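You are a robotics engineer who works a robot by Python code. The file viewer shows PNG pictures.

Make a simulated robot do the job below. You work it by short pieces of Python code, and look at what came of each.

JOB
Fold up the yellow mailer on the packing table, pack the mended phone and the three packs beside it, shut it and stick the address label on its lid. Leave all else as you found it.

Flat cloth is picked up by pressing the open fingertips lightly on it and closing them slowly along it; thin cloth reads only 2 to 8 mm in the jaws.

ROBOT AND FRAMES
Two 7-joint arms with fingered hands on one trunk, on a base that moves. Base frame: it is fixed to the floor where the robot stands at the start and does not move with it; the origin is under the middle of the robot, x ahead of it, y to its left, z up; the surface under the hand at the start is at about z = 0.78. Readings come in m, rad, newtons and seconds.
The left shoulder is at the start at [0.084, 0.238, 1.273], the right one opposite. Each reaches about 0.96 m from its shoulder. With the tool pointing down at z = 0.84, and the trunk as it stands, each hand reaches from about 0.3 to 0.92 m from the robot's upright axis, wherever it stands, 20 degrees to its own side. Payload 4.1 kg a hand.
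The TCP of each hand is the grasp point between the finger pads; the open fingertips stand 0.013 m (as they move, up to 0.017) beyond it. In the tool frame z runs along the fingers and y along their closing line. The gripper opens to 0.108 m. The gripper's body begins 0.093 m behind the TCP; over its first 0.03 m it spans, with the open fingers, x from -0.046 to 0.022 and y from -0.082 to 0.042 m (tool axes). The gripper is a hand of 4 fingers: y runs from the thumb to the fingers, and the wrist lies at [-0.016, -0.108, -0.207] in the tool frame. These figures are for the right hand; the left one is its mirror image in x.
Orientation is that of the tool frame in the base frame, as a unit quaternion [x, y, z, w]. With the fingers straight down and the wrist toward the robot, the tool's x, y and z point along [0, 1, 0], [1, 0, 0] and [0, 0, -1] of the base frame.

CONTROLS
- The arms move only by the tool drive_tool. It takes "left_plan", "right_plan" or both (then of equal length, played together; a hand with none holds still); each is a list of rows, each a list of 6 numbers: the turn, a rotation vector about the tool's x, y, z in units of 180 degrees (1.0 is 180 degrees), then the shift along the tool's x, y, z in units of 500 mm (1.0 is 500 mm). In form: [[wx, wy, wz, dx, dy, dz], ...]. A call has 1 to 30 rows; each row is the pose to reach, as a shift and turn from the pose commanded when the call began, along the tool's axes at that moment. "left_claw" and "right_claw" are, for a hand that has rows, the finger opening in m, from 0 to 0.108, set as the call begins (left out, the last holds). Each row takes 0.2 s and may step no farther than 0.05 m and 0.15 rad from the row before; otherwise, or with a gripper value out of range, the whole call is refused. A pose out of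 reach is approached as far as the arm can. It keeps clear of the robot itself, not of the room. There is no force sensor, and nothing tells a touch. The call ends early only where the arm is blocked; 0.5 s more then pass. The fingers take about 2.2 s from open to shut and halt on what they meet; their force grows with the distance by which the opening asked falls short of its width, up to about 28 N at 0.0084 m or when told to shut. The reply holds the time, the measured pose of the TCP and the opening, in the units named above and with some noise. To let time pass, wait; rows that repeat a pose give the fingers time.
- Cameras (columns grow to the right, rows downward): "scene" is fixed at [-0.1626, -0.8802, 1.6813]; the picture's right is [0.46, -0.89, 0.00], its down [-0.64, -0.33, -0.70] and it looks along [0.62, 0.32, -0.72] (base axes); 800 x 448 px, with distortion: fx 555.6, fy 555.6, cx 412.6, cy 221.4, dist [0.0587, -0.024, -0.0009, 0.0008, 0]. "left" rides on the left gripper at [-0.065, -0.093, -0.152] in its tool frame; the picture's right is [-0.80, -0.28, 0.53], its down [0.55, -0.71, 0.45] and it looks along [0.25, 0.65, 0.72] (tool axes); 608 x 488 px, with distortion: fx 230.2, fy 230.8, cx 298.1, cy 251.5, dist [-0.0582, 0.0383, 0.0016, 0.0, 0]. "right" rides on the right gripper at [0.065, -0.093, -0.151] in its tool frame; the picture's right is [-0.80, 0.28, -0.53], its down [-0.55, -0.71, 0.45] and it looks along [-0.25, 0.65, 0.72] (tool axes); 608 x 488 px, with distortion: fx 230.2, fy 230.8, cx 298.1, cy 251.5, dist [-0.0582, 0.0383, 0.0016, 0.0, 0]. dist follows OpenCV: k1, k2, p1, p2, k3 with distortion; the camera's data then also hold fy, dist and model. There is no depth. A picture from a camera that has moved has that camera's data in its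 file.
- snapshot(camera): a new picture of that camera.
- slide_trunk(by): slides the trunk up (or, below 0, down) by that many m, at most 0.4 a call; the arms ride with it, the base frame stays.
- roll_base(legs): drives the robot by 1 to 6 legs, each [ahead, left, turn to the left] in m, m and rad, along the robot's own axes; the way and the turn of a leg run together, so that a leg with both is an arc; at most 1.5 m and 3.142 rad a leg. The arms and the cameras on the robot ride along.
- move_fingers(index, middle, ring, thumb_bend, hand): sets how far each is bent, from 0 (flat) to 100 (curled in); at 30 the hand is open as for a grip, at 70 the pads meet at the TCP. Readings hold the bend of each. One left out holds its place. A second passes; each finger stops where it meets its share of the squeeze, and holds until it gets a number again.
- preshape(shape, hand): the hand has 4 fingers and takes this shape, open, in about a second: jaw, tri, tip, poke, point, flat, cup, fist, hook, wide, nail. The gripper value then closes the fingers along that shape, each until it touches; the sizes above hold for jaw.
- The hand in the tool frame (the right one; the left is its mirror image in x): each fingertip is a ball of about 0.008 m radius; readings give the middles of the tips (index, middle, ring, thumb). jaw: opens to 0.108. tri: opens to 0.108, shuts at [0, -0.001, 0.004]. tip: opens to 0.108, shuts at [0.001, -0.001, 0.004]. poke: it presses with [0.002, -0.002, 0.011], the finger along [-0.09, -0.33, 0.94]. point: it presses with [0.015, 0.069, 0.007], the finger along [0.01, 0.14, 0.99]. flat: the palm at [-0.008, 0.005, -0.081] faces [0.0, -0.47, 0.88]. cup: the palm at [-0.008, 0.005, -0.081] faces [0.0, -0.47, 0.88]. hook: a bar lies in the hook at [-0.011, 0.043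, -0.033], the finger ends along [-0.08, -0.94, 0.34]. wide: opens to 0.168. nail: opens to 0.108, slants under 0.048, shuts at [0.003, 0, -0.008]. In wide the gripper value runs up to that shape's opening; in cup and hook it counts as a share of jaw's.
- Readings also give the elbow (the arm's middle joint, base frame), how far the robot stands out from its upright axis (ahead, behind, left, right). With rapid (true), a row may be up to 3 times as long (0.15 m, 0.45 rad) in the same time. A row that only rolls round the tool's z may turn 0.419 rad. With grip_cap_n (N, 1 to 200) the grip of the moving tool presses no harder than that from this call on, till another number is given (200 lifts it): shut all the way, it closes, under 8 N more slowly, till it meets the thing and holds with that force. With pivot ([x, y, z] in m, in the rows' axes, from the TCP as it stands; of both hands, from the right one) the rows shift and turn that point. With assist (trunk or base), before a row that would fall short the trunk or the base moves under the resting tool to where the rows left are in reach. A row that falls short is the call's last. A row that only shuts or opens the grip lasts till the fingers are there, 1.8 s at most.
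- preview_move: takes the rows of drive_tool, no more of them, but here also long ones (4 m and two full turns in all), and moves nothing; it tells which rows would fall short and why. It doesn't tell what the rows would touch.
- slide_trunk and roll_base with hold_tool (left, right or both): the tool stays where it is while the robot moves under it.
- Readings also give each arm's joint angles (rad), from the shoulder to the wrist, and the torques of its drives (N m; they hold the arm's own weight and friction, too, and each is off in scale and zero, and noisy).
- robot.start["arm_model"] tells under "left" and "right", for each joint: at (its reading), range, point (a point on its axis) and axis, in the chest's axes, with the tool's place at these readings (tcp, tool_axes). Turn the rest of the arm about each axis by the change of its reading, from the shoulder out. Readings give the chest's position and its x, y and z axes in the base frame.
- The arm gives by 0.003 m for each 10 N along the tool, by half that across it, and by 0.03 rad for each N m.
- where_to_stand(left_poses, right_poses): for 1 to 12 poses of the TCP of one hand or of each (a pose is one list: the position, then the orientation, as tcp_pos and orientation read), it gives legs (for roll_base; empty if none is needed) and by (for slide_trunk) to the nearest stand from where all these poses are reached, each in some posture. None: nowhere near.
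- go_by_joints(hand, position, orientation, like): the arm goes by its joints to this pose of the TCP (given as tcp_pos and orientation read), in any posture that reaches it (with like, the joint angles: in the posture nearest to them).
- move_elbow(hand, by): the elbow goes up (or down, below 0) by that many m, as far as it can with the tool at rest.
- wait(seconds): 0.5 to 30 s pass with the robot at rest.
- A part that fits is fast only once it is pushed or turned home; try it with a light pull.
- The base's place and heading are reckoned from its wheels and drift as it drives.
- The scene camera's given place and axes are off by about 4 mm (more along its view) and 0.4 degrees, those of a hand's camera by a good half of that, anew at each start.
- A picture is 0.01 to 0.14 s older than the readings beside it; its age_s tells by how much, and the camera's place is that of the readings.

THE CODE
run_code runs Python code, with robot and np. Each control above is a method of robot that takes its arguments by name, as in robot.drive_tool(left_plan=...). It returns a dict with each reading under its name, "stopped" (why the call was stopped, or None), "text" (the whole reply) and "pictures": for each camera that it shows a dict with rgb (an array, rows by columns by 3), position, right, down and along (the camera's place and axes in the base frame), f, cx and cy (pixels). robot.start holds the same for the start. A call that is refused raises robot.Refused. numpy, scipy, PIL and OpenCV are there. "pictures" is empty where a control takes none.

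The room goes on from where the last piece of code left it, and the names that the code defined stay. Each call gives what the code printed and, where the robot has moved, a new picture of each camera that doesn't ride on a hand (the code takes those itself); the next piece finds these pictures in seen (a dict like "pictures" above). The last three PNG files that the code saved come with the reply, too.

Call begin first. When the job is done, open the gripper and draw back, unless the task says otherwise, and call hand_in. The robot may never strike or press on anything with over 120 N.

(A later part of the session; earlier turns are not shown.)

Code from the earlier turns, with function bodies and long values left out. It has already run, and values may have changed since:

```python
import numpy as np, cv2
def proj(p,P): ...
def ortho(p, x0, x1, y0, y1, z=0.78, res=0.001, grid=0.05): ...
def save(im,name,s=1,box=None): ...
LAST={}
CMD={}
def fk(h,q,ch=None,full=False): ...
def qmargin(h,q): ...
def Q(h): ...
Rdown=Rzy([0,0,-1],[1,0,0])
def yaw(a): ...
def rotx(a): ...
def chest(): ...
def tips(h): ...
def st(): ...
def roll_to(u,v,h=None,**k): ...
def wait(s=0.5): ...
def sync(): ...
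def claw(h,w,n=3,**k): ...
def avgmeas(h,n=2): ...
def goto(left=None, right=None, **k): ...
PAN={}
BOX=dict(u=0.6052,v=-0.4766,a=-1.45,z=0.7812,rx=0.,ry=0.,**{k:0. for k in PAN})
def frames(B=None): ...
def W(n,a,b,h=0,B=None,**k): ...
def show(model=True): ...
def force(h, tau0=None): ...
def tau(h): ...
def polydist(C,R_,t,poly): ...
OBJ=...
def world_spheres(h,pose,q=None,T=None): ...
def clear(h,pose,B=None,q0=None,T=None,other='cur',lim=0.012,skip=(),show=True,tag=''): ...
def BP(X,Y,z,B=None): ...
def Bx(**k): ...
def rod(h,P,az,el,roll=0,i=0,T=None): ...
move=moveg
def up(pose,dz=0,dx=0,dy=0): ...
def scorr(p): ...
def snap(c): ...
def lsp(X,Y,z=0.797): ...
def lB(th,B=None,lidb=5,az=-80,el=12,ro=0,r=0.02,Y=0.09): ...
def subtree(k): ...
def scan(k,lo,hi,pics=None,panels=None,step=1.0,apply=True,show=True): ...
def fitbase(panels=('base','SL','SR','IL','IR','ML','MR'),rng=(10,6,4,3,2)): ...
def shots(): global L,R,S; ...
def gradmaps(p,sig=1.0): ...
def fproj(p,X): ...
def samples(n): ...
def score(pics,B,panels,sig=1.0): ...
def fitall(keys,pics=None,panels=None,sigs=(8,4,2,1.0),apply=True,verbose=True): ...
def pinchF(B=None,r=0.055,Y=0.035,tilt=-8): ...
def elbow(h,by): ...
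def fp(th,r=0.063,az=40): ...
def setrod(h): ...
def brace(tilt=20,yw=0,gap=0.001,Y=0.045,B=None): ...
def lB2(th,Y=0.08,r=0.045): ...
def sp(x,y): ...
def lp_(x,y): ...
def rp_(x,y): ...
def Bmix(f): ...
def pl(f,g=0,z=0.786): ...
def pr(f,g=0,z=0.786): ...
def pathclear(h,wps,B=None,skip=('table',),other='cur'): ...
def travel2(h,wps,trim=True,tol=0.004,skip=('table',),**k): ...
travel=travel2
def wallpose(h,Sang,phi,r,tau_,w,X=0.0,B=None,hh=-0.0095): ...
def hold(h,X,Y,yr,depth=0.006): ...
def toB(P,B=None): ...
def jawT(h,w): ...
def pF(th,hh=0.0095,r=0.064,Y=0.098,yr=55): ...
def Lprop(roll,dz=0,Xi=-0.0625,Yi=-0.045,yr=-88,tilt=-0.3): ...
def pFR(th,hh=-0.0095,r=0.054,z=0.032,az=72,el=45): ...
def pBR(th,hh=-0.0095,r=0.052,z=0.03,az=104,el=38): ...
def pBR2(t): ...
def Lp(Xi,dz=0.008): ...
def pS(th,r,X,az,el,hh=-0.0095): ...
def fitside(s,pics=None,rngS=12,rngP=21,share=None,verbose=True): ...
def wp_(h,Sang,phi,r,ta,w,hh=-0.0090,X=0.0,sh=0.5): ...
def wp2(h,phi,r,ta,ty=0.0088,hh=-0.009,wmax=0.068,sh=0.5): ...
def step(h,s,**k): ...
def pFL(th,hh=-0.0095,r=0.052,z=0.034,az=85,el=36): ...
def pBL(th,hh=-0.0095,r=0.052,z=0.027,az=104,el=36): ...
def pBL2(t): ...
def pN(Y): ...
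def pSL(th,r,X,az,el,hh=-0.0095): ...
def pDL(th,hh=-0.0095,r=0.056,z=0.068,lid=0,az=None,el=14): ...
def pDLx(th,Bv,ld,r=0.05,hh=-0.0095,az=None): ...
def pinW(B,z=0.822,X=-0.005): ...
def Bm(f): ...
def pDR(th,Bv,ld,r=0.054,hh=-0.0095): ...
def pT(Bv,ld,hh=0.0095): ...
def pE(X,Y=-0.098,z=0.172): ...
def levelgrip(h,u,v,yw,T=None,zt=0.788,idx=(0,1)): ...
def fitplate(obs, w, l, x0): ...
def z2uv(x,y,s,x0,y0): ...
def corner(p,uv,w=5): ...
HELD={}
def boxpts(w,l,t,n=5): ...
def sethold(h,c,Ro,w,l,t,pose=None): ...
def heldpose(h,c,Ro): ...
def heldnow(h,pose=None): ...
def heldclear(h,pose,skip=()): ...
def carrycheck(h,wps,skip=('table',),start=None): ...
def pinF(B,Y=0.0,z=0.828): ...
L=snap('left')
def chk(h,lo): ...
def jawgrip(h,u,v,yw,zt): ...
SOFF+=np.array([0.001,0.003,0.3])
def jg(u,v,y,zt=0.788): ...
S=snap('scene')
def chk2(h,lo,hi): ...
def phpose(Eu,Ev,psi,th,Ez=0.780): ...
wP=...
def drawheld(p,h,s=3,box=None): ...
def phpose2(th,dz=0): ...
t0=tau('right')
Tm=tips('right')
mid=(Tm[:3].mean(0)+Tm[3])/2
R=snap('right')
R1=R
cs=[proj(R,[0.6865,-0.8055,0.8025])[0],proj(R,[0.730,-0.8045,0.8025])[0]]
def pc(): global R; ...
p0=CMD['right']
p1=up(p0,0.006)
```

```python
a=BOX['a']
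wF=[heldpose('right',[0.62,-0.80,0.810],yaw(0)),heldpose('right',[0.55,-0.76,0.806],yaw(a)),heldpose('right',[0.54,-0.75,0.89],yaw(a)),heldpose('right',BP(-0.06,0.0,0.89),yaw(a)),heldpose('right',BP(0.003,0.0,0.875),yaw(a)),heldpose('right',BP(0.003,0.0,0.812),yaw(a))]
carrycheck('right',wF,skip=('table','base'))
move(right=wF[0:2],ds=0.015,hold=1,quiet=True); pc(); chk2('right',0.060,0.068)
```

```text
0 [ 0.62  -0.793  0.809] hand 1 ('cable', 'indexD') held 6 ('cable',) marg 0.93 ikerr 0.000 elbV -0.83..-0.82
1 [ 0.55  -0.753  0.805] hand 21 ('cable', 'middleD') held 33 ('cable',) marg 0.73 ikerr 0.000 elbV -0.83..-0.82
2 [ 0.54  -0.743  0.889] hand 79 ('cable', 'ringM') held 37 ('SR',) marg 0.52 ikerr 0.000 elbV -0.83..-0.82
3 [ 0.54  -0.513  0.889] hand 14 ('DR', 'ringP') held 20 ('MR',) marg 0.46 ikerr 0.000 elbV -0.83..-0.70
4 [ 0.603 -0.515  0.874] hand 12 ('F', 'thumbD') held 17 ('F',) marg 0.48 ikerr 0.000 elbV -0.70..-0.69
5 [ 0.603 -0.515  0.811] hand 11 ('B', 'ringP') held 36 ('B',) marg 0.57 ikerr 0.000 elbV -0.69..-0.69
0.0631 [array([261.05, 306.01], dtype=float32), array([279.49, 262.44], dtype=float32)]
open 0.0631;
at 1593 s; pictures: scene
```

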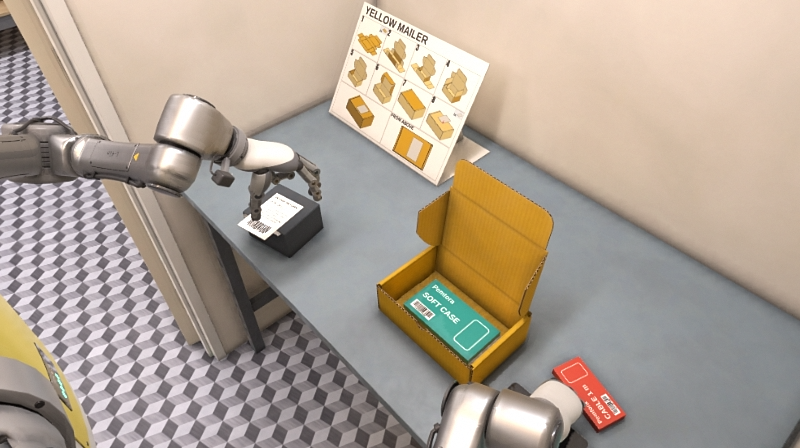

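```python
OBJ.pop('cable',None)
move(right=wF[2],ds=0.012,quiet=True); chk2('right',0.060,0.068)
move(right=wF[3:5],ds=0.015,quiet=True); chk2('right',0.060,0.068); pc()
c_=heldnow('right')[0]; print(c_,toB(c_)); t0=tau('right')
off=heldnow('right',CMD['right'])[0]-c_; print(off)
for z in (0.83,0.818,0.8145,0.812,0.8095):
    move(right=heldpose('right',BP(0.003,0.0,z),yaw(a)),ds=0.009,hold=1,quiet=True); f=force('right',t0); print(z,np.round(f,1),np.round(heldnow('right')[0],4),LAST['right_opening'],np.round(tips('right')[:,2],4))
    if f[2]>3.5: break
shots(); show(False)
```

```text
open 0.0625; open 0.0625; 0.0625 [array([261.2 , 306.16], dtype=float32), array([279.68, 262.09], dtype=float32)]
[ 0.6006 -0.5204  0.8716] [0.0003 0.0016 0.0904]
[ 0.0027 -0.0017  0.0034]
0.83 [ 2.5  0.5 -2.4] [ 0.6034 -0.523   0.8284] 0.0625 [0.8245 0.8227 0.8256 0.8238]
0.818 [3.  0.1 2.2] [ 0.6031 -0.5225  0.8167] 0.0625 [0.8131 0.8113 0.8142 0.8118]
0.8145 [3.7 0.4 7.1] [ 0.6036 -0.5226  0.816 ] 0.0625 [0.8127 0.8108 0.8138 0.8109]
at 1604 s; pictures: scene, s.png, lr.png
```

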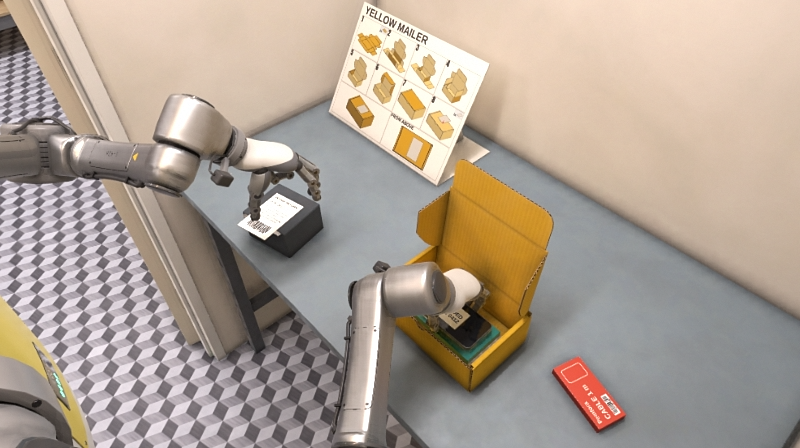

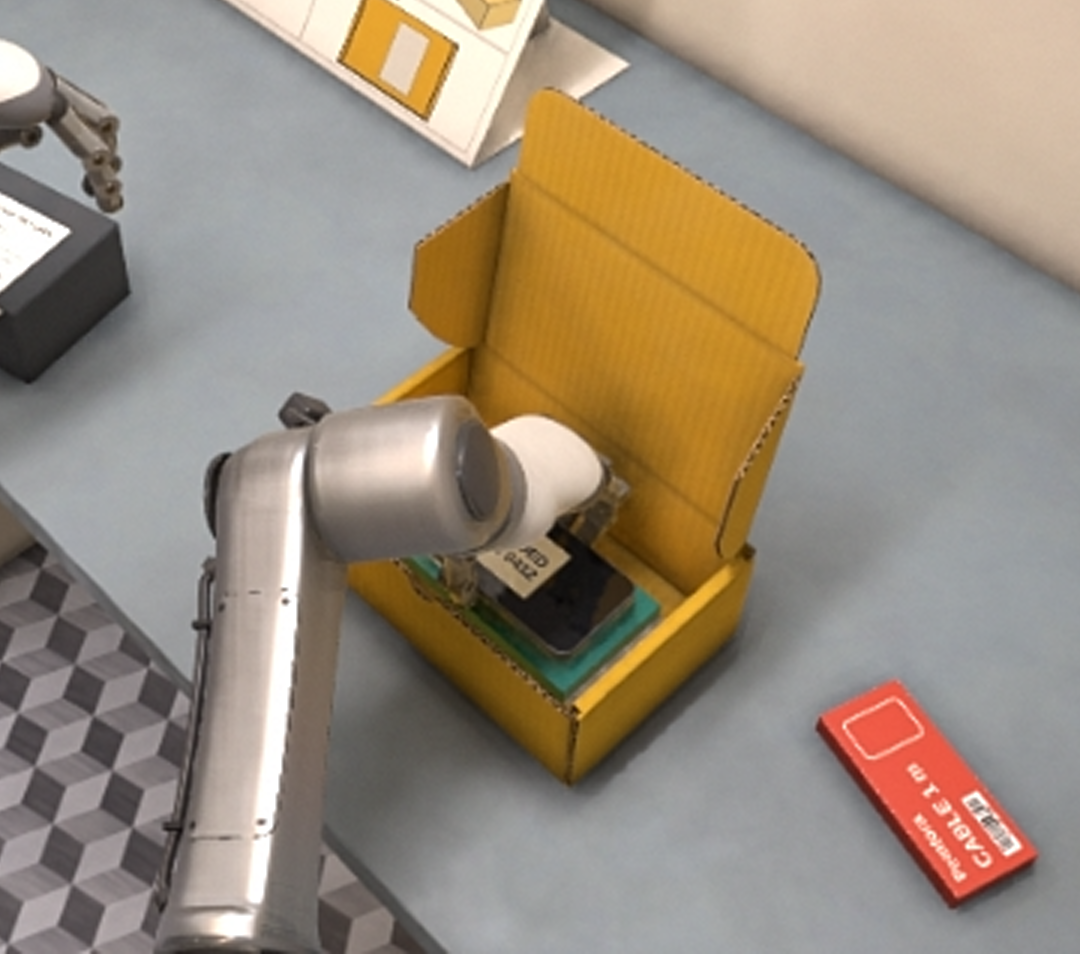

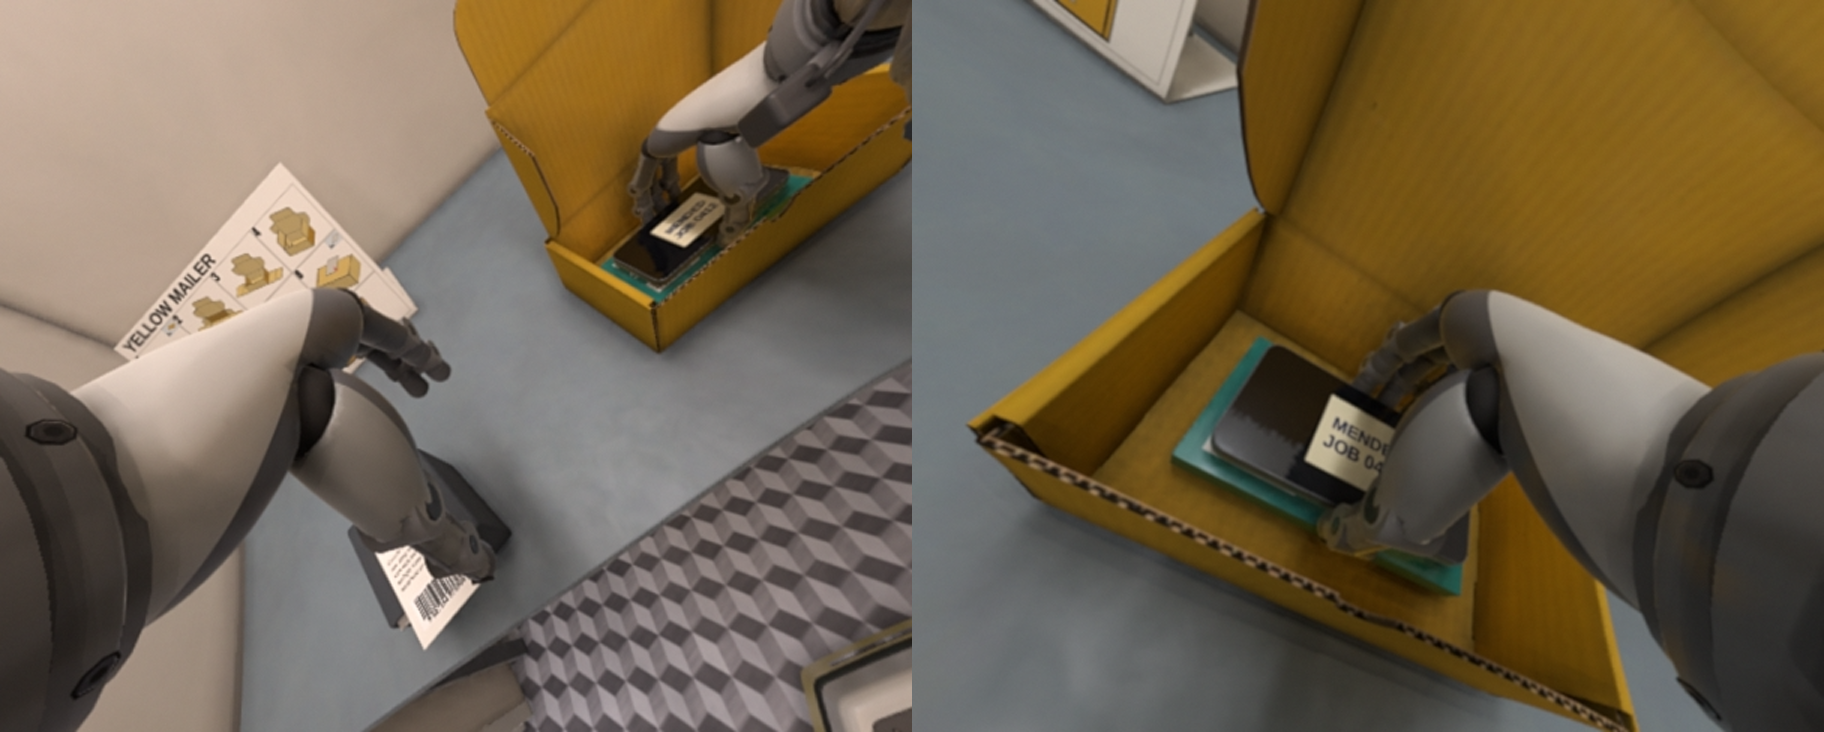

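```python
move(right=up(CMD['right'],0.002),quiet=True)
claw('right',0.056,5,grip_cap_n=1.5); pc()
claw('right',0.080,6); move(right=up(CMD['right'],0.085),ds=0.012,quiet=True); HELD.clear()
R=snap('right'); S=snap('scene'); o=ortho(R,0.50,0.70,-0.64,-0.40,0.8095,0.0004,0.02)
save(np.hstack([o,ortho(S,0.56,0.76,-0.90,-0.68,0.7945,0.0004,0.02)]),'o1')
```

```text
0.0684 [array([261.43, 307.36], dtype=float32), array([279.8 , 263.16], dtype=float32)]
at 1611 s; pictures: scene, o1.png
```

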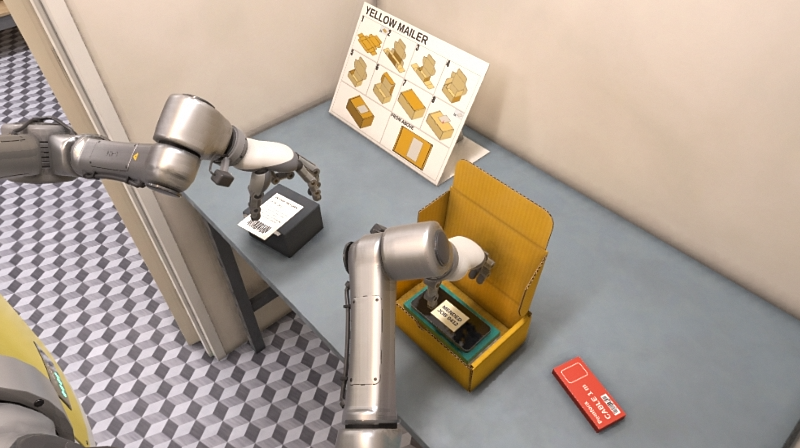

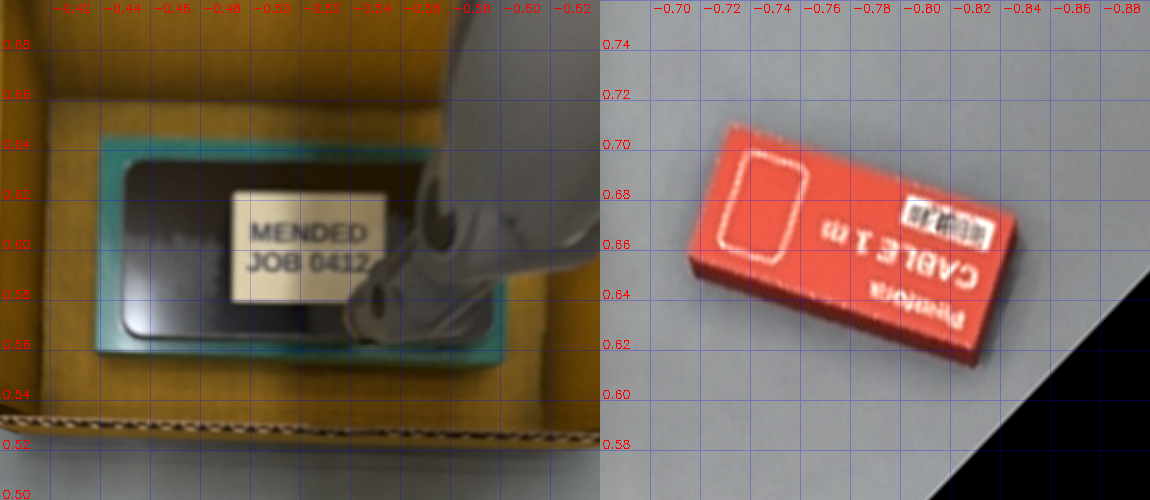

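```python
OBJ['cable']=((0.666,-0.781,0.787),(0.028,0.061,0.0073),-18)
ps=jg(0.667,-0.785,-18,zt=0.7885)
wps=[(np.array([0.535,-0.52,0.905]),Rdown),(np.array([0.54,-0.78,0.90]),Rdown),up(ps,0.035)]
carrycheck('right',wps+[ps],skip=('table','cable'))
travel('right',wps)
R=snap('right'); save(ortho(R,0.58,0.76,-0.88,-0.68,0.7945,0.0004,0.02),'o1'); print(np.round(tips('right'),4))
```

```text
0 [ 0.535 -0.52   0.905] hand 29 ('lid', 'ringM') held 9000 () marg 0.37 ikerr 0.000 elbV -0.72..-0.71
1 [ 0.54 -0.78  0.9 ] hand 15 ('DR', 'ringM') held 9000 () marg 0.38 ikerr 0.000 elbV -0.87..-0.72
2 [ 0.669 -0.777  0.827] hand 25 ('DR', 'cam') held 9000 () marg 0.56 ikerr 0.000 elbV -0.86..-0.79
3 [ 0.669 -0.777  0.792] hand 22 ('DR', 'cam') held 9000 () marg 0.81 ikerr 0.000 elbV -0.78..-0.78
[[ 0.7156 -0.7803  0.824 ]
 [ 0.7096 -0.7993  0.8225]
 [ 0.7059 -0.8167  0.8257]
 [ 0.6219 -0.7645  0.8224]]
at 1621 s; pictures: scene, o1.png
```

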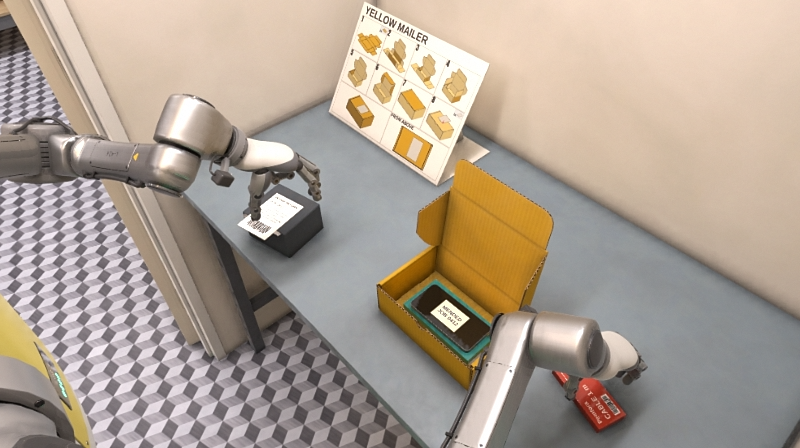

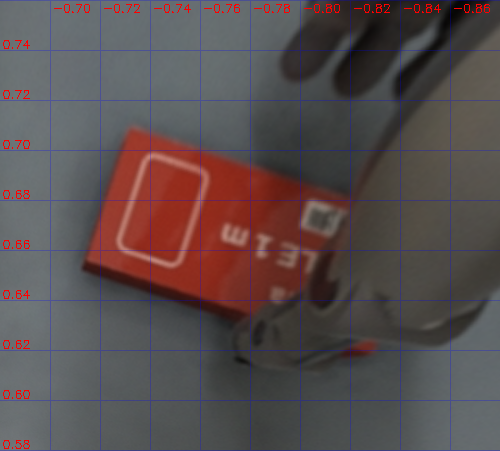

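```python
move(right=up(ps,0.001),ds=0.007,hold=2,quiet=True); print(np.round(tips('right'),4))
claw('right',0.044,8,grip_cap_n=12); wait(0.5); chk2('right',0.046,0.054)
Tm=tips('right'); mid=(Tm[1]+Tm[3])/2; OBJ.pop('cable',None)
sethold('right',[mid[0],mid[1]+0.002,0.7945],yaw(-18),0.056,0.12,0.0145)
wK=[heldpose('right',[0.665,-0.783,0.81],yaw(-18)),heldpose('right',[0.56,-0.76,0.83],yaw(a)),heldpose('right',[0.535,-0.75,0.895],yaw(a)),heldpose('right',BP(-0.065,0.0,0.895),yaw(a)),heldpose('right',BP(0.001,0.0,0.88),yaw(a))]
carrycheck('right',wK)
move(right=wK[0],ds=0.005,quiet=True); chk2('right',0.046,0.054)
move(right=wK[1:3],ds=0.015,quiet=True); chk2('right',0.046,0.054)
move(right=wK[3],ds=0.015,quiet=True); chk2('right',0.046,0.054)
goto(right=wK[4],ds=0.012); chk2('right',0.046,0.054); t0=tau('right')
for z in (0.84,0.829,0.826,0.8235,0.821):
    move(right=heldpose('right',BP(0.001,0.0,z),yaw(a)),ds=0.009,hold=1,quiet=True); f=force('right',t0); print(z,np.round(f,1),np.round(heldnow('right')[0],4),LAST['right_opening'])
    if f[2]>2.5: break
move(right=up(CMD['right'],0.001),quiet=True)
claw('right',0.070,6); move(right=up(CMD['right'],0.08),ds=0.012,quiet=True); HELD.clear()
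shots(); show(False)
```

```text
[[ 0.7161 -0.7809  0.7906]
 [ 0.7102 -0.7999  0.789 ]
 [ 0.7065 -0.8173  0.7921]
 [ 0.6223 -0.7654  0.7886]]
open 0.0487; 0 [ 0.669 -0.779  0.809] hand 23 ('DR', 'cam') held 71 ('SR',) marg 0.82 ikerr 0.000 elbV -0.78..-0.78
1 [ 0.563 -0.755  0.828] hand 32 ('DR', 'cam') held 58 ('SR',) marg 0.71 ikerr 0.000 elbV -0.84..-0.79
2 [ 0.538 -0.745  0.894] hand 88 ('DR', 'indexP') held 51 ('SR',) marg 0.50 ikerr 0.000 elbV -0.85..-0.84
3 [ 0.538 -0.515  0.894] hand 19 ('MR', 'indexD') held 18 ('MR',) marg 0.40 ikerr 0.000 elbV -0.84..-0.71
4 [ 0.604 -0.517  0.879] hand 19 ('F', 'thumbD') held 16 ('F',) marg 0.42 ikerr 0.000 elbV -0.71..-0.70
open 0.0486; open 0.0486; open 0.049; right err mm [ 1.2 -0.1  0.4] rot [0.001 0.001 0.004] open 0.048
open 0.048; 0.84 [ 0.8  0.1 -1.1] [ 0.6034 -0.522   0.8407] 0.048
0.829 [-0.1 -0.1 -0.3] [ 0.6037 -0.5226  0.8293] 0.048
0.826 [ 2.3 -0.  -2.2] [ 0.6036 -0.5215  0.8257] 0.048
0.8235 [ 1.6 -0.4  2.2] [ 0.6042 -0.5215  0.8263] 0.0479
0.821 [ 1.  -1.8  6.4] [ 0.6041 -0.5212  0.8261] 0.048
at 1648 s; pictures: scene, s.png, lr.png
```

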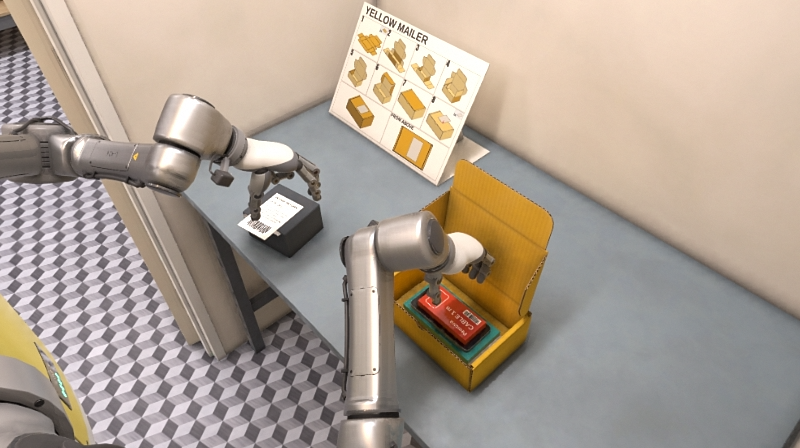

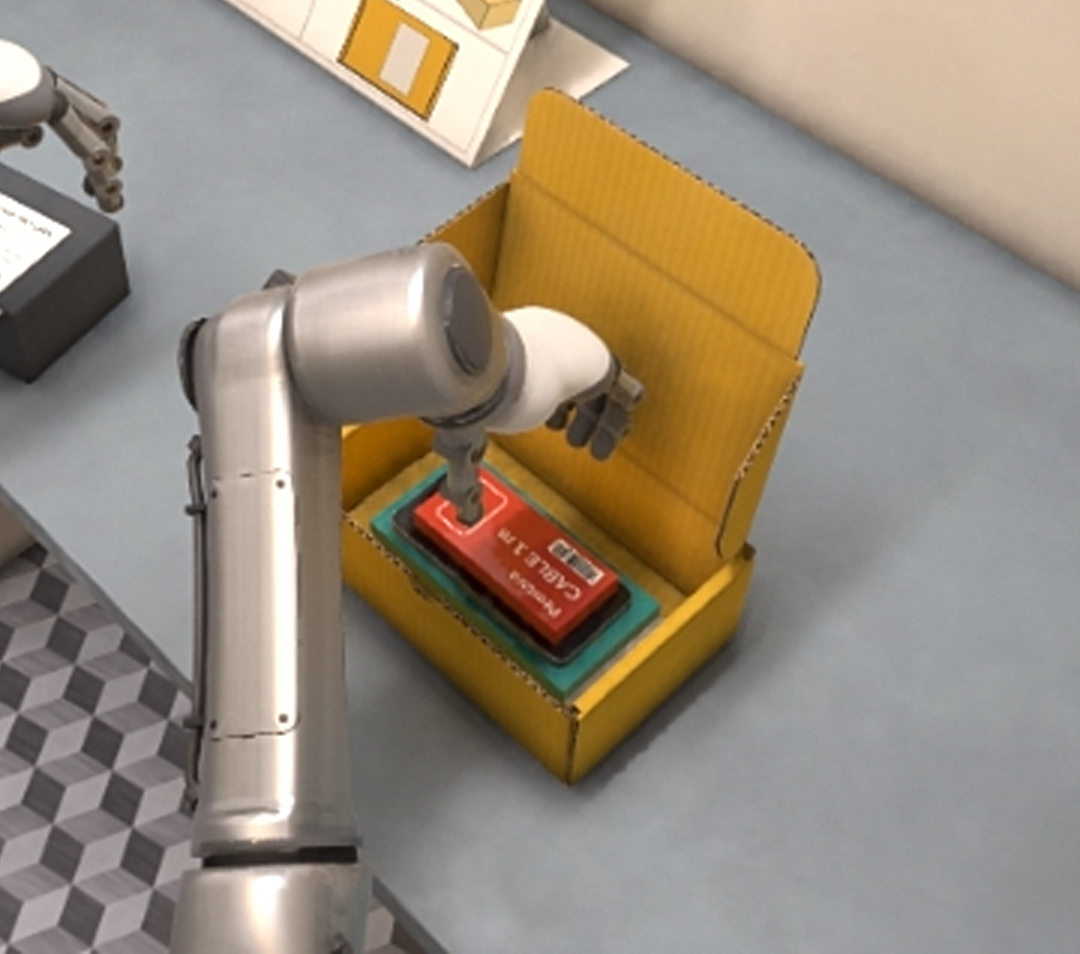

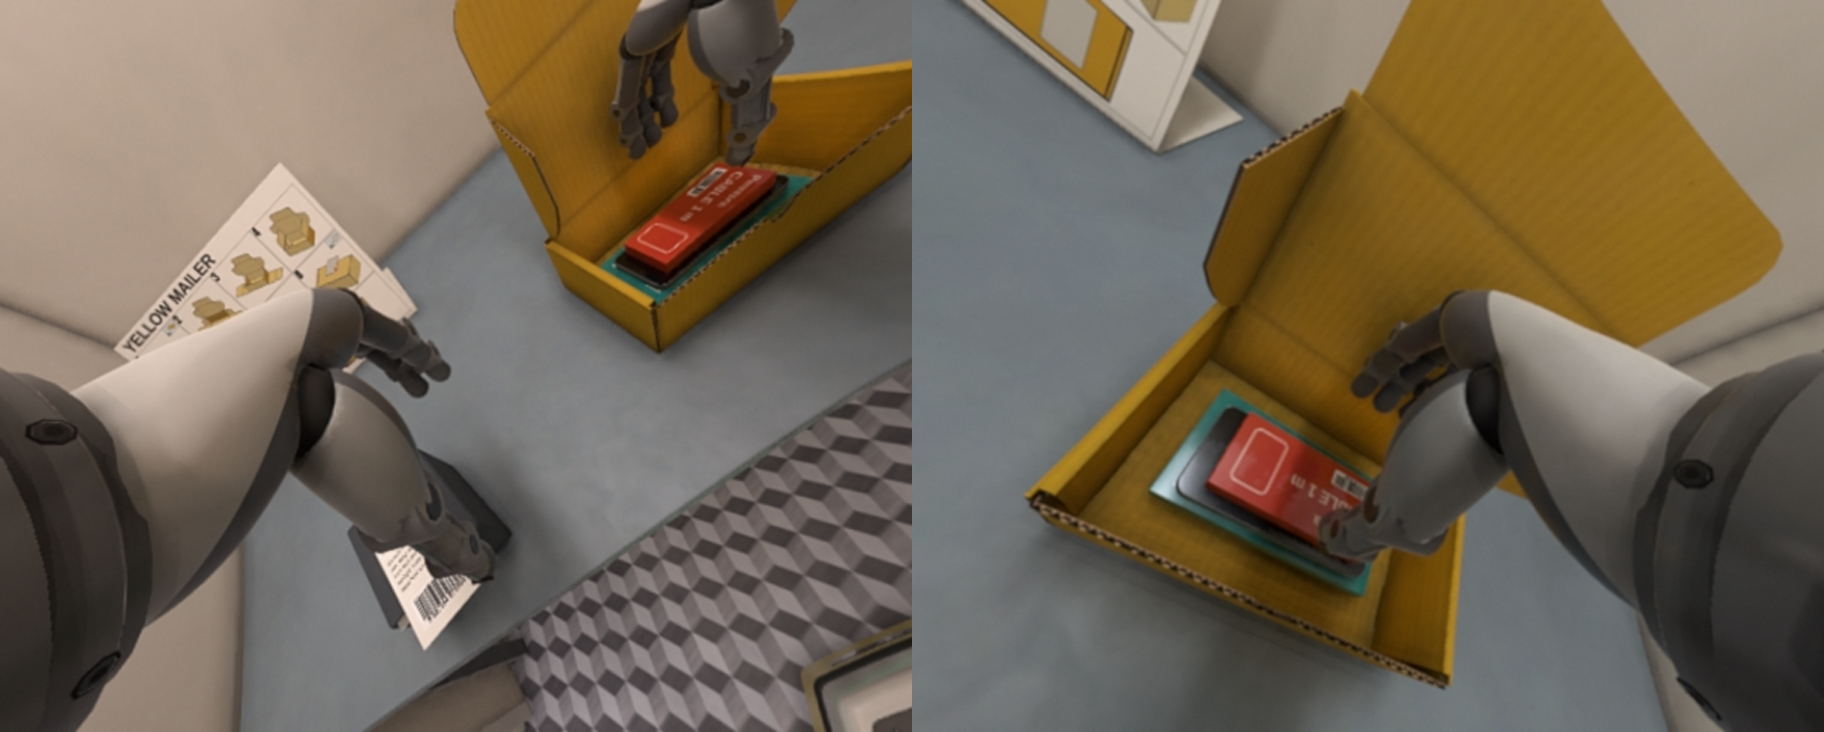

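```python
travel('right',[(np.array([0.52,-0.52,0.92]),Rdown),(np.array([0.50,-0.72,0.98]),yaw(25)*Rdown)],trim=False)
import dis
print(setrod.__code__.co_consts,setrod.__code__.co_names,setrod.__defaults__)
setrod('left'); setrod('right'); wait(0.5)
for h in ('left','right'): print(h,np.array(LAST[h+'_fingertips']),LAST[h+'_bend'])
shots(); fitall(['u','v','a','F','B','lid','T','DL','DR'],sigs=(4,2,1.0)); a=BOX['a']; show()
OBJ['stack']=(tuple(BP(0.002,0,0.804)),(0.046,0.088,0.022),a)
```

```text
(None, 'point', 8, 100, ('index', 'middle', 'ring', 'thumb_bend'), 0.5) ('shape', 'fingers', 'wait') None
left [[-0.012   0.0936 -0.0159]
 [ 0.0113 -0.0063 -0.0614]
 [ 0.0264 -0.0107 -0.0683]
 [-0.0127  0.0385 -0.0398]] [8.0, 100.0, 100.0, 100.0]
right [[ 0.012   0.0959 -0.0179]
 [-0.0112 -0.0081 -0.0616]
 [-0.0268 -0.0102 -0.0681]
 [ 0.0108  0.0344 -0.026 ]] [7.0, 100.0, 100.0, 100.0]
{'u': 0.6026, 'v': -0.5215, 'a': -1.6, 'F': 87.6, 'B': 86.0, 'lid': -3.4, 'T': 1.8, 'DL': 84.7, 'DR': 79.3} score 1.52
at 1662 s; pictures: scene, s.png, lr.png
```

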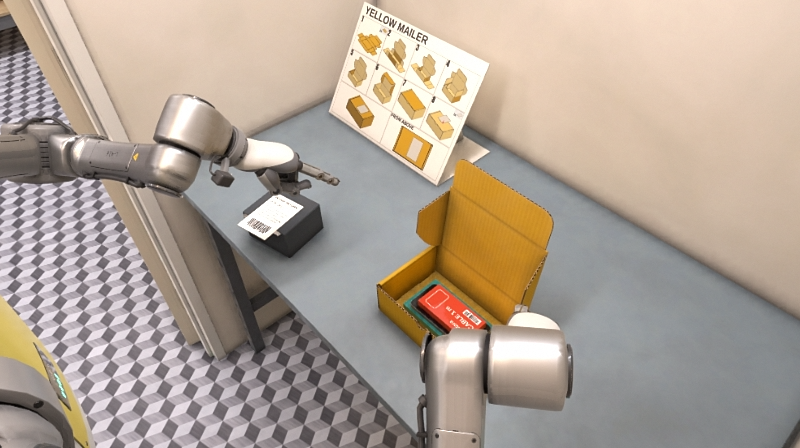

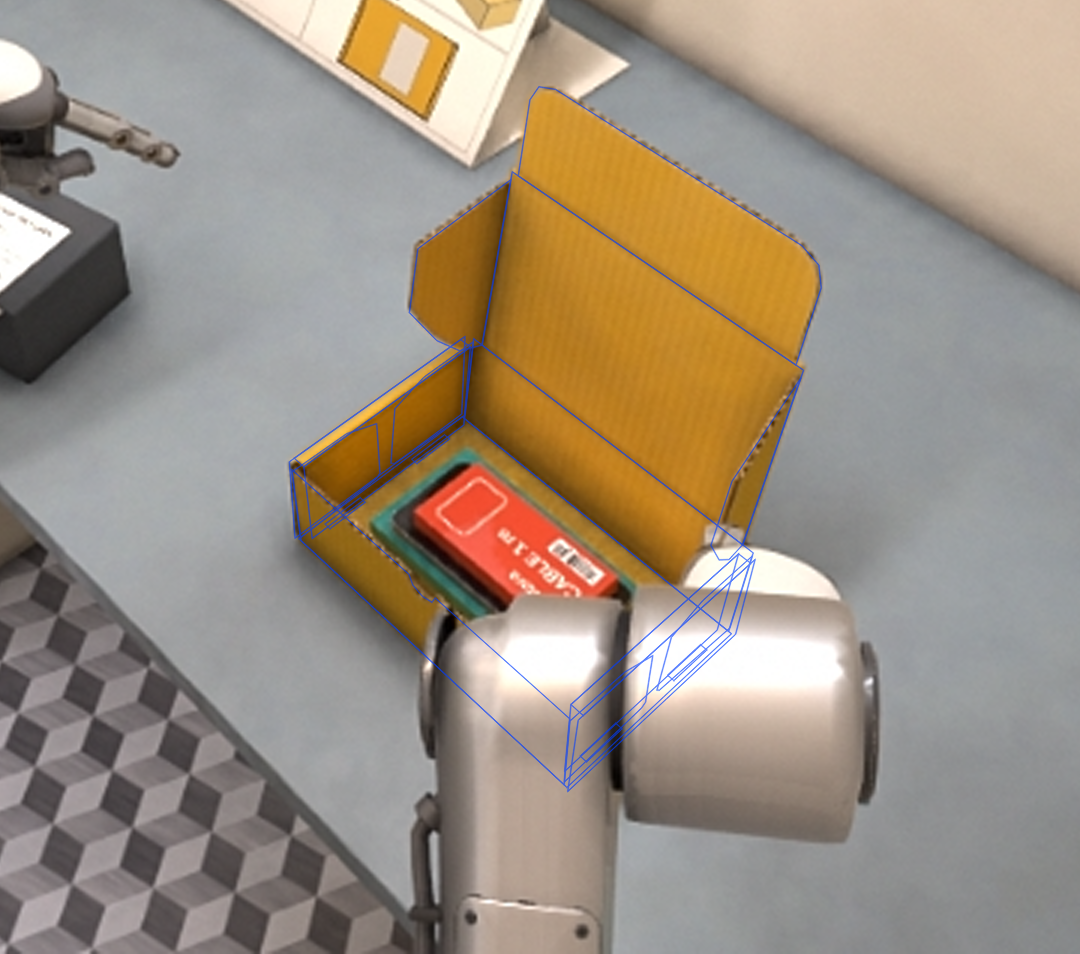

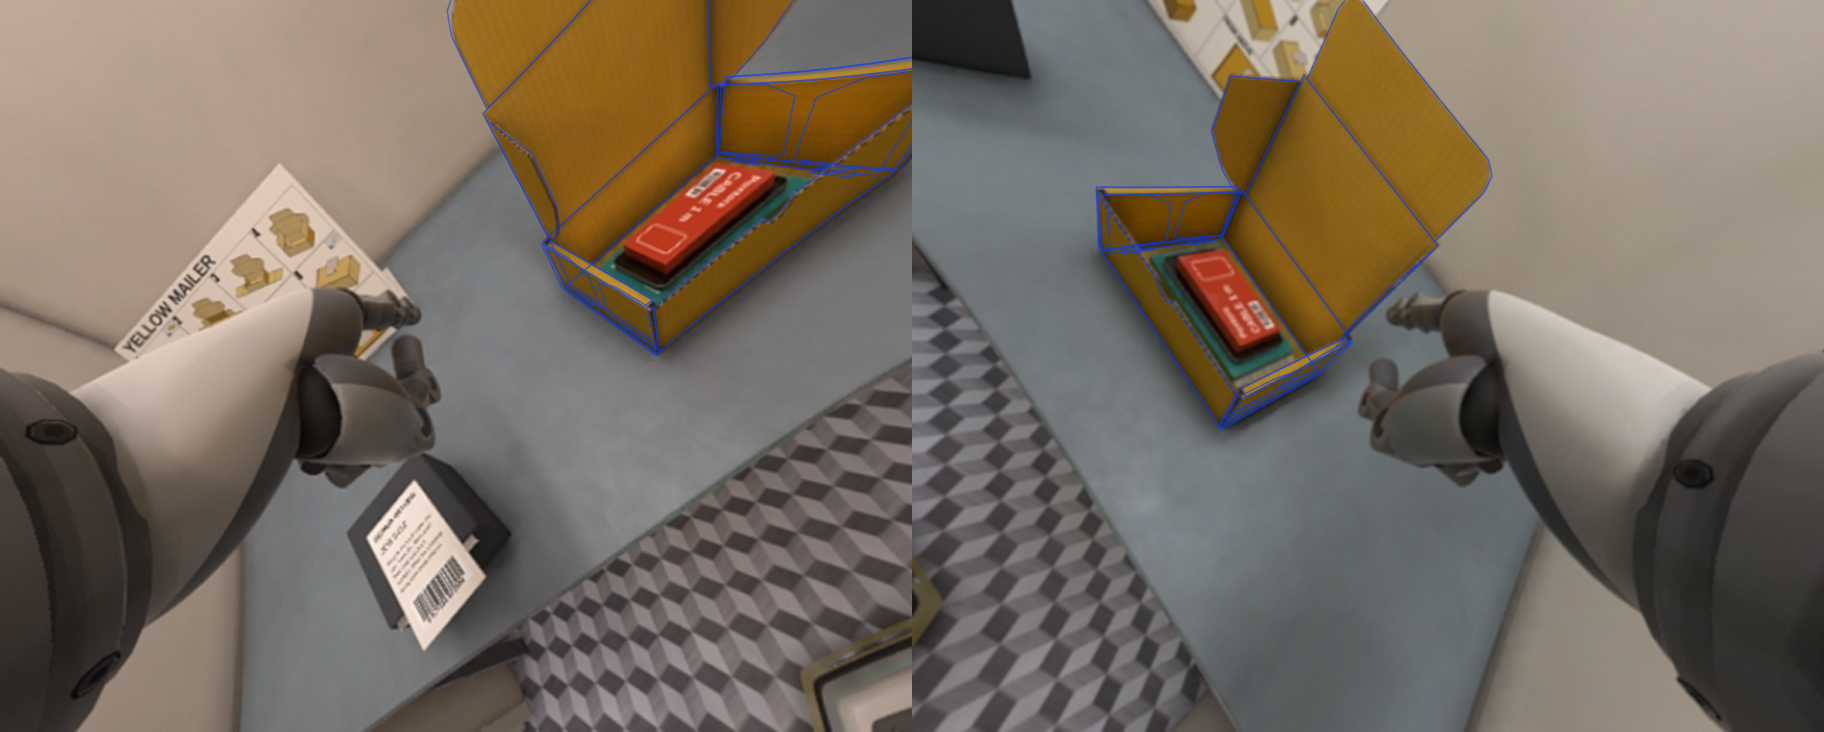

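```python
BOX['T']=0.0
c0,CR=chest()
_chest=chest
DU=0.07
def chest(): 
    c,CR=_chest(); return c+[DU,0,0],CR
res=[]
for Y in (-0.04,-0.06):
  for b in (0.02,):
    for az in (-10,-25,-40):
      for el in (-5,5,15):
        for roll_ in (-60,-30,0,30):
            ps=rod('left',W('lid',0.143-b,Y,0.0095),az,el,roll_)
            q,o=clear('left',ps,B=Bx(T=100),show=False,other=None,skip=('lid',))
            e=np.linalg.norm(fk('left',q)[0]-ps[0])
            if e<0.002: res.append((round(o[0][0]*1000),Y,b,az,el,roll_,o[0][1:],round(o[1][0]*1000),o[1][1:],round(qmargin('left',q).min(),2),np.round(fk('left',q,full=True)[2][3],2)))
res.sort(key=lambda r:-r[0])
for r in res[:14]: print(r)
res=[]
for Y in (-0.05,-0.07):
  for az in (80,90,100):
    for el in (20,35,50):
      for roll_ in (-60,-30,0,30,60):
        q=Q('right'); w=(9,); mm=9; em=0; ev=0
        for T_ in (0,30,60,80,100):
            B=Bx(T=T_); ps=rod('right',W('T',0.058,Y,-0.0095,B=B),az,el,roll_)
            q,o=clear('right',ps,B=B,q0=q,show=False,other=None); o=[x for x in o if not (x[1]=='T' and x[2].startswith('index'))]
            C,rr,n=world_spheres('right',ps); R_,t_=frames(B)['T']; d=polydist(C,R_,t_,PAN['T'][3])-rr-0.001; i=[j for j in range(len(n)) if not n[j].startswith('index')]; j=i[int(d[i].argmin())]
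            w=min(w,o[0],(d[j],'T',n[j])); mm=min(mm,qmargin('right',q).min()); em=max(em,np.linalg.norm(fk('right',q)[0]-ps[0])); ev=min(ev,fk('right',q,full=True)[2][3][1])
        if em<0.002: res.append((round(w[0]*1000),Y,az,el,roll_,w[1:],round(mm,2),round(ev,2)))
res.sort(key=lambda r:-r[0])
for r in res[:25]: print(r)
chest=_chest
```

```text
(4, -0.04, 0.02, -10, -5, -60, ('T', 'indexP'), 30, ('table', 'j6'), np.float64(0.1), array([ 0.21, -0.28,  0.93]))
(4, -0.04, 0.02, -40, -5, -60, ('T', 'indexP'), 25, ('F', 'wrist'), np.float64(0.29), array([ 0.17, -0.24,  0.91]))
(4, -0.06, 0.02, -10, -5, -60, ('T', 'indexP'), 15, ('DR', 'thumbM'), np.float64(0.08), array([ 0.22, -0.29,  0.94]))
(4, -0.06, 0.02, -40, -5, -60, ('T', 'indexP'), 25, ('F', 'wrist'), np.float64(0.23), array([ 0.17, -0.26,  0.92]))
(1, -0.04, 0.02, -40, -5, -30, ('T', 'indexP'), 15, ('F', 'wrist'), np.float64(0.29), array([ 0.18, -0.23,  0.91]))
(1, -0.06, 0.02, -40, -5, -30, ('T', 'indexP'), 15, ('F', 'wrist'), np.float64(0.24), array([ 0.18, -0.26,  0.92]))
(0, -0.04, 0.02, -10, -5, -30, ('T', 'indexP'), 24, ('table', 'j6'), np.float64(0.34), array([ 0.25, -0.23,  0.94]))
(0, -0.04, 0.02, -10, -5, 30, ('T', 'indexP'), 41, ('F', 'cam'), np.float64(0.6), array([ 0.35, -0.16,  0.99]))
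(0, -0.04, 0.02, -25, -5, -30, ('T', 'indexP'), 19, ('F', 'j6'), np.float64(0.41), array([ 0.22, -0.2 ,  0.92]))
(0, -0.04, 0.02, -25, -5, 30, ('T', 'indexP'), 9, ('F', 'j6'), np.float64(0.7), array([ 0.32, -0.11,  0.98]))
(0, -0.06, 0.02, -10, -5, -30, ('T', 'indexP'), 24, ('table', 'j6'), np.float64(0.31), array([ 0.26, -0.25,  0.94]))
(0, -0.06, 0.02, -10, -5, 30, ('T', 'indexP'), 40, ('DR', 'indexD'), np.float64(0.55), array([ 0.35, -0.18,  0.99]))
(0, -0.06, 0.02, -25, -5, -30, ('T', 'indexP'), 18, ('F', 'j6'), np.float64(0.35), array([ 0.22, -0.22,  0.92]))
(0, -0.06, 0.02, -25, -5, 30, ('T', 'indexP'), 9, ('F', 'j6'), np.float64(0.66), array([ 0.33, -0.13,  0.98]))
(27, -0.07, 80, 50, 60, ('T', 'thumbD'), np.float64(0.17), np.float64(-0.86))
(26, -0.07, 80, 50, -60, ('T', 'thumbD'), np.float64(0.53), np.float64(-0.9))
(25, -0.07, 80, 35, 60, ('T', 'thumbD'), np.float64(0.31), np.float64(-0.86))
(25, -0.07, 80, 50, -30, ('T', 'thumbD'), np.float64(0.47), np.float64(-0.9))
(24, -0.07, 90, 50, 60, ('T', 'thumbD'), np.float64(0.14), np.float64(-0.87))
(23, -0.07, 90, 35, 60, ('T', 'thumbD'), np.float64(0.23), np.float64(-0.86))
(23, -0.07, 90, 50, -60, ('T', 'thumbD'), np.float64(0.43), np.float64(-0.88))
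(23, -0.07, 90, 50, 0, ('T', 'thumbD'), np.float64(0.33), np.float64(-0.88))
(23, -0.07, 100, 50, 0, ('T', 'thumbD'), np.float64(0.25), np.float64(-0.86))
(23, -0.07, 100, 50, 60, ('T', 'thumbD'), np.float64(0.09), np.float64(-0.86))
(22, -0.07, 80, 50, 30, ('T', 'thumbD'), np.float64(0.3), np.float64(-0.89))
(22, -0.07, 90, 50, -30, ('T', 'thumbD'), np.float64(0.39), np.float64(-0.88))
(21, -0.05, 80, 50, -60, ('T', 'thumbD'), np.float64(0.55), np.float64(-0.89))
(21, -0.05, 80, 50, 60, ('T', 'thumbD'), np.float64(0.17), np.float64(-0.85))
(21, -0.05, 90, 50, -60, ('T', 'thumbD'), np.float64(0.45), np.float64(-0.87))
(21, -0.07, 100, 50, -60, ('T', 'thumbD'), np.float64(0.32), np.float64(-0.86))
(21, -0.07, 100, 50, 30, ('T', 'thumbD'), np.float64(0.19), np.float64(-0.87))
(20, -0.05, 100, 50, -60, ('T', 'thumbD'), np.float64(0.35), np.float64(-0.85))
(20, -0.07, 80, 35, 30, ('T', 'thumbD'), np.float64(0.42), np.float64(-0.88))
(20, -0.07, 80, 50, 0, ('T', 'thumbD'), np.float64(0.4), np.float64(-0.9))
(20, -0.07, 90, 50, 30, ('T', 'thumbD'), np.float64(0.25), np.float64(-0.88))
(20, -0.07, 100, 35, 60, ('T', 'thumbD'), np.float64(0.13), np.float64(-0.86))
(19, -0.07, 80, 20, 60, ('DR', 'middleP'), np.float64(0.41), np.float64(-0.85))
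(19, -0.07, 80, 35, -60, ('T', 'thumbD'), np.float64(0.63), np.float64(-0.9))
(18, -0.05, 80, 35, 60, ('T', 'middleP'), np.float64(0.32), np.float64(-0.85))
at 1662 s; pictures: none, as the robot has not moved
```

```python
travel('right',[(np.array([0.50,-0.77,1.0]),yaw(25)*Rdown)],trim=False)
roll_to(0.013,-0.41); sync()
shots(); b1=fitall(['u','v','a'],pics=[L,R],sigs=(4,2,1.0),apply=False); b2=fitall(['u','v','a'],pics=[S],sigs=(4,2,1.0),apply=False)
YC=-0.06
def brace(b=0.018,h=0.0095,B=None,Y=None): return rod('left',W('lid',0.143-b,YC if Y is None else Y,h,B=B),-20,0,0)
def pusher(T_,h=-0.0095,B=None,d=0.058):
    B=dict(B or BOX); B['T']=T_; return rod('right',W('T',d,YC-0.005,h,B=B),97,45,0)
wl=[rod('left',[0.56,-0.36,1.02],-20,25,0),rod('left',[0.58,-0.52,1.0],-20,5,0),brace(h=0.03)]
wr=[rod('right',[0.66,-0.70,1.10],60,45,0),rod('right',[0.74,-0.66,1.10],97,45,0),pusher(0,-0.025)]
carrycheck('left',wl); carrycheck('right',wr); st()
```

```text
{'u': 0.6052, 'v': -0.5207, 'a': -1.5} score 0.85
{'u': 0.6017, 'v': -0.5218, 'a': -1.5} score 0.53
0 [ 0.492 -0.324  0.964] hand 85 ('DL', 'indexD') held 9000 () marg 0.06 ikerr 0.000 elbV 0.04..0.08
1 [ 0.534 -0.492  0.921] hand 64 ('DL', 'indexD') held 9000 () marg 0.12 ikerr 0.000 elbV -0.10..0.04
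2 [ 0.628 -0.557  0.904] hand 21 ('lid', 'indexD') held 9000 () marg 0.53 ikerr 0.000 elbV -0.17..-0.11
0 [ 0.623 -0.785  1.074] hand 44 ('wallR', 'elbow') held 9000 () marg 0.35 ikerr 0.000 elbV -0.93..-0.92
1 [ 0.762 -0.75   1.074] hand 47 ('T', 'indexD') held 9000 () marg 0.15 ikerr 0.000 elbV -0.93..-0.79
2 [ 0.753 -0.68   1.03 ] hand 14 ('T', 'indexM') held 9000 () marg 0.15 ikerr 0.000 elbV -0.79..-0.79
left [ 0.5469 -0.2261  0.9798] z [ 0.  0. -1.] y [ 0.98 -0.17  0.  ] open 0.0454 q [ 0.48  0.86 -0.75  2.4   0.44 -1.58  1.04] elb [0.28 0.08 1.07]
right [ 0.5703 -0.7674  0.9998] z [-0. -0. -1.] y [ 0.91  0.41 -0.  ] open 0.0447 q [ 0.25  0.78 -0.04  2.2   0.89 -1.54  0.16] elb [ 0.2  -0.91  1.03]
base [ 0.015 -0.411 -1.21 ] chestz 1.2832 t 1665.1
at 1665 s; pictures: scene
```

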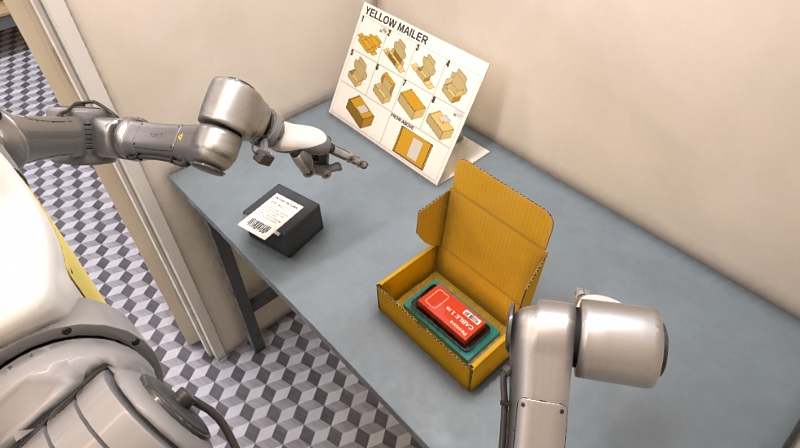

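```python
SOFF+=np.array([0.002,0.001,0]); BOX.update(u=0.6045,v=-0.521,a=-1.5)
wl=[rod('left',[0.615,-0.36,1.04],-20,25,0),rod('left',[0.63,-0.52,1.01],-20,5,0),brace(h=0.028)]
wr=[rod('right',[0.68,-0.70,1.10],60,45,0),rod('right',[0.745,-0.66,1.09],97,45,0),pusher(0,-0.025)]
carrycheck('left',wl)
travel('left',wl); travel('right',wr); st()
shots(); fitall(['u','v','a','B','lid','T'],sigs=(2,1.0),apply=False); show()
for h in ('left','right'): print(h,np.round(toB(tips(h)[0]),4))
```

```text
0 [ 0.547 -0.324  0.984] hand 69 ('DL', 'indexD') held 9000 () marg 0.10 ikerr 0.000 elbV 0.04..0.08
1 [ 0.584 -0.492  0.931] hand 43 ('DL', 'indexD') held 9000 () marg 0.18 ikerr 0.000 elbV -0.11..0.03
2 [ 0.632 -0.557  0.904] hand 19 ('lid', 'indexD') held 9000 () marg 0.51 ikerr 0.000 elbV -0.17..-0.12
left [ 0.6319 -0.557   0.9043] z [ 0.74 -0.25 -0.62] y [ 0.59 -0.2   0.78] open 0.0454 q [ 0.41  0.11 -1.05  1.41 -1.2  -0.8   1.65] elb [ 0.27 -0.17  0.94]
right [ 0.7557 -0.6808  1.0302] z [ 0.    0.11 -0.99] y [-0.11  0.99  0.11] open 0.0447 q [ 1.07  0.58 -0.27  0.94  1.5  -1.79 -1.3 ] elb [ 0.44 -0.79  1.18]
base [ 0.015 -0.411 -1.21 ] chestz 1.2824 t 1685.4
{'u': 0.6039, 'v': -0.5218, 'a': -1.4, 'B': 85.9, 'lid': -3.1, 'T': 0.9} score 1.22
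left [ 0.0699 -0.0601  0.2068]
right [ 0.1308 -0.0667  0.2762]
at 1685 s; pictures: scene, s.png, lr.png
```

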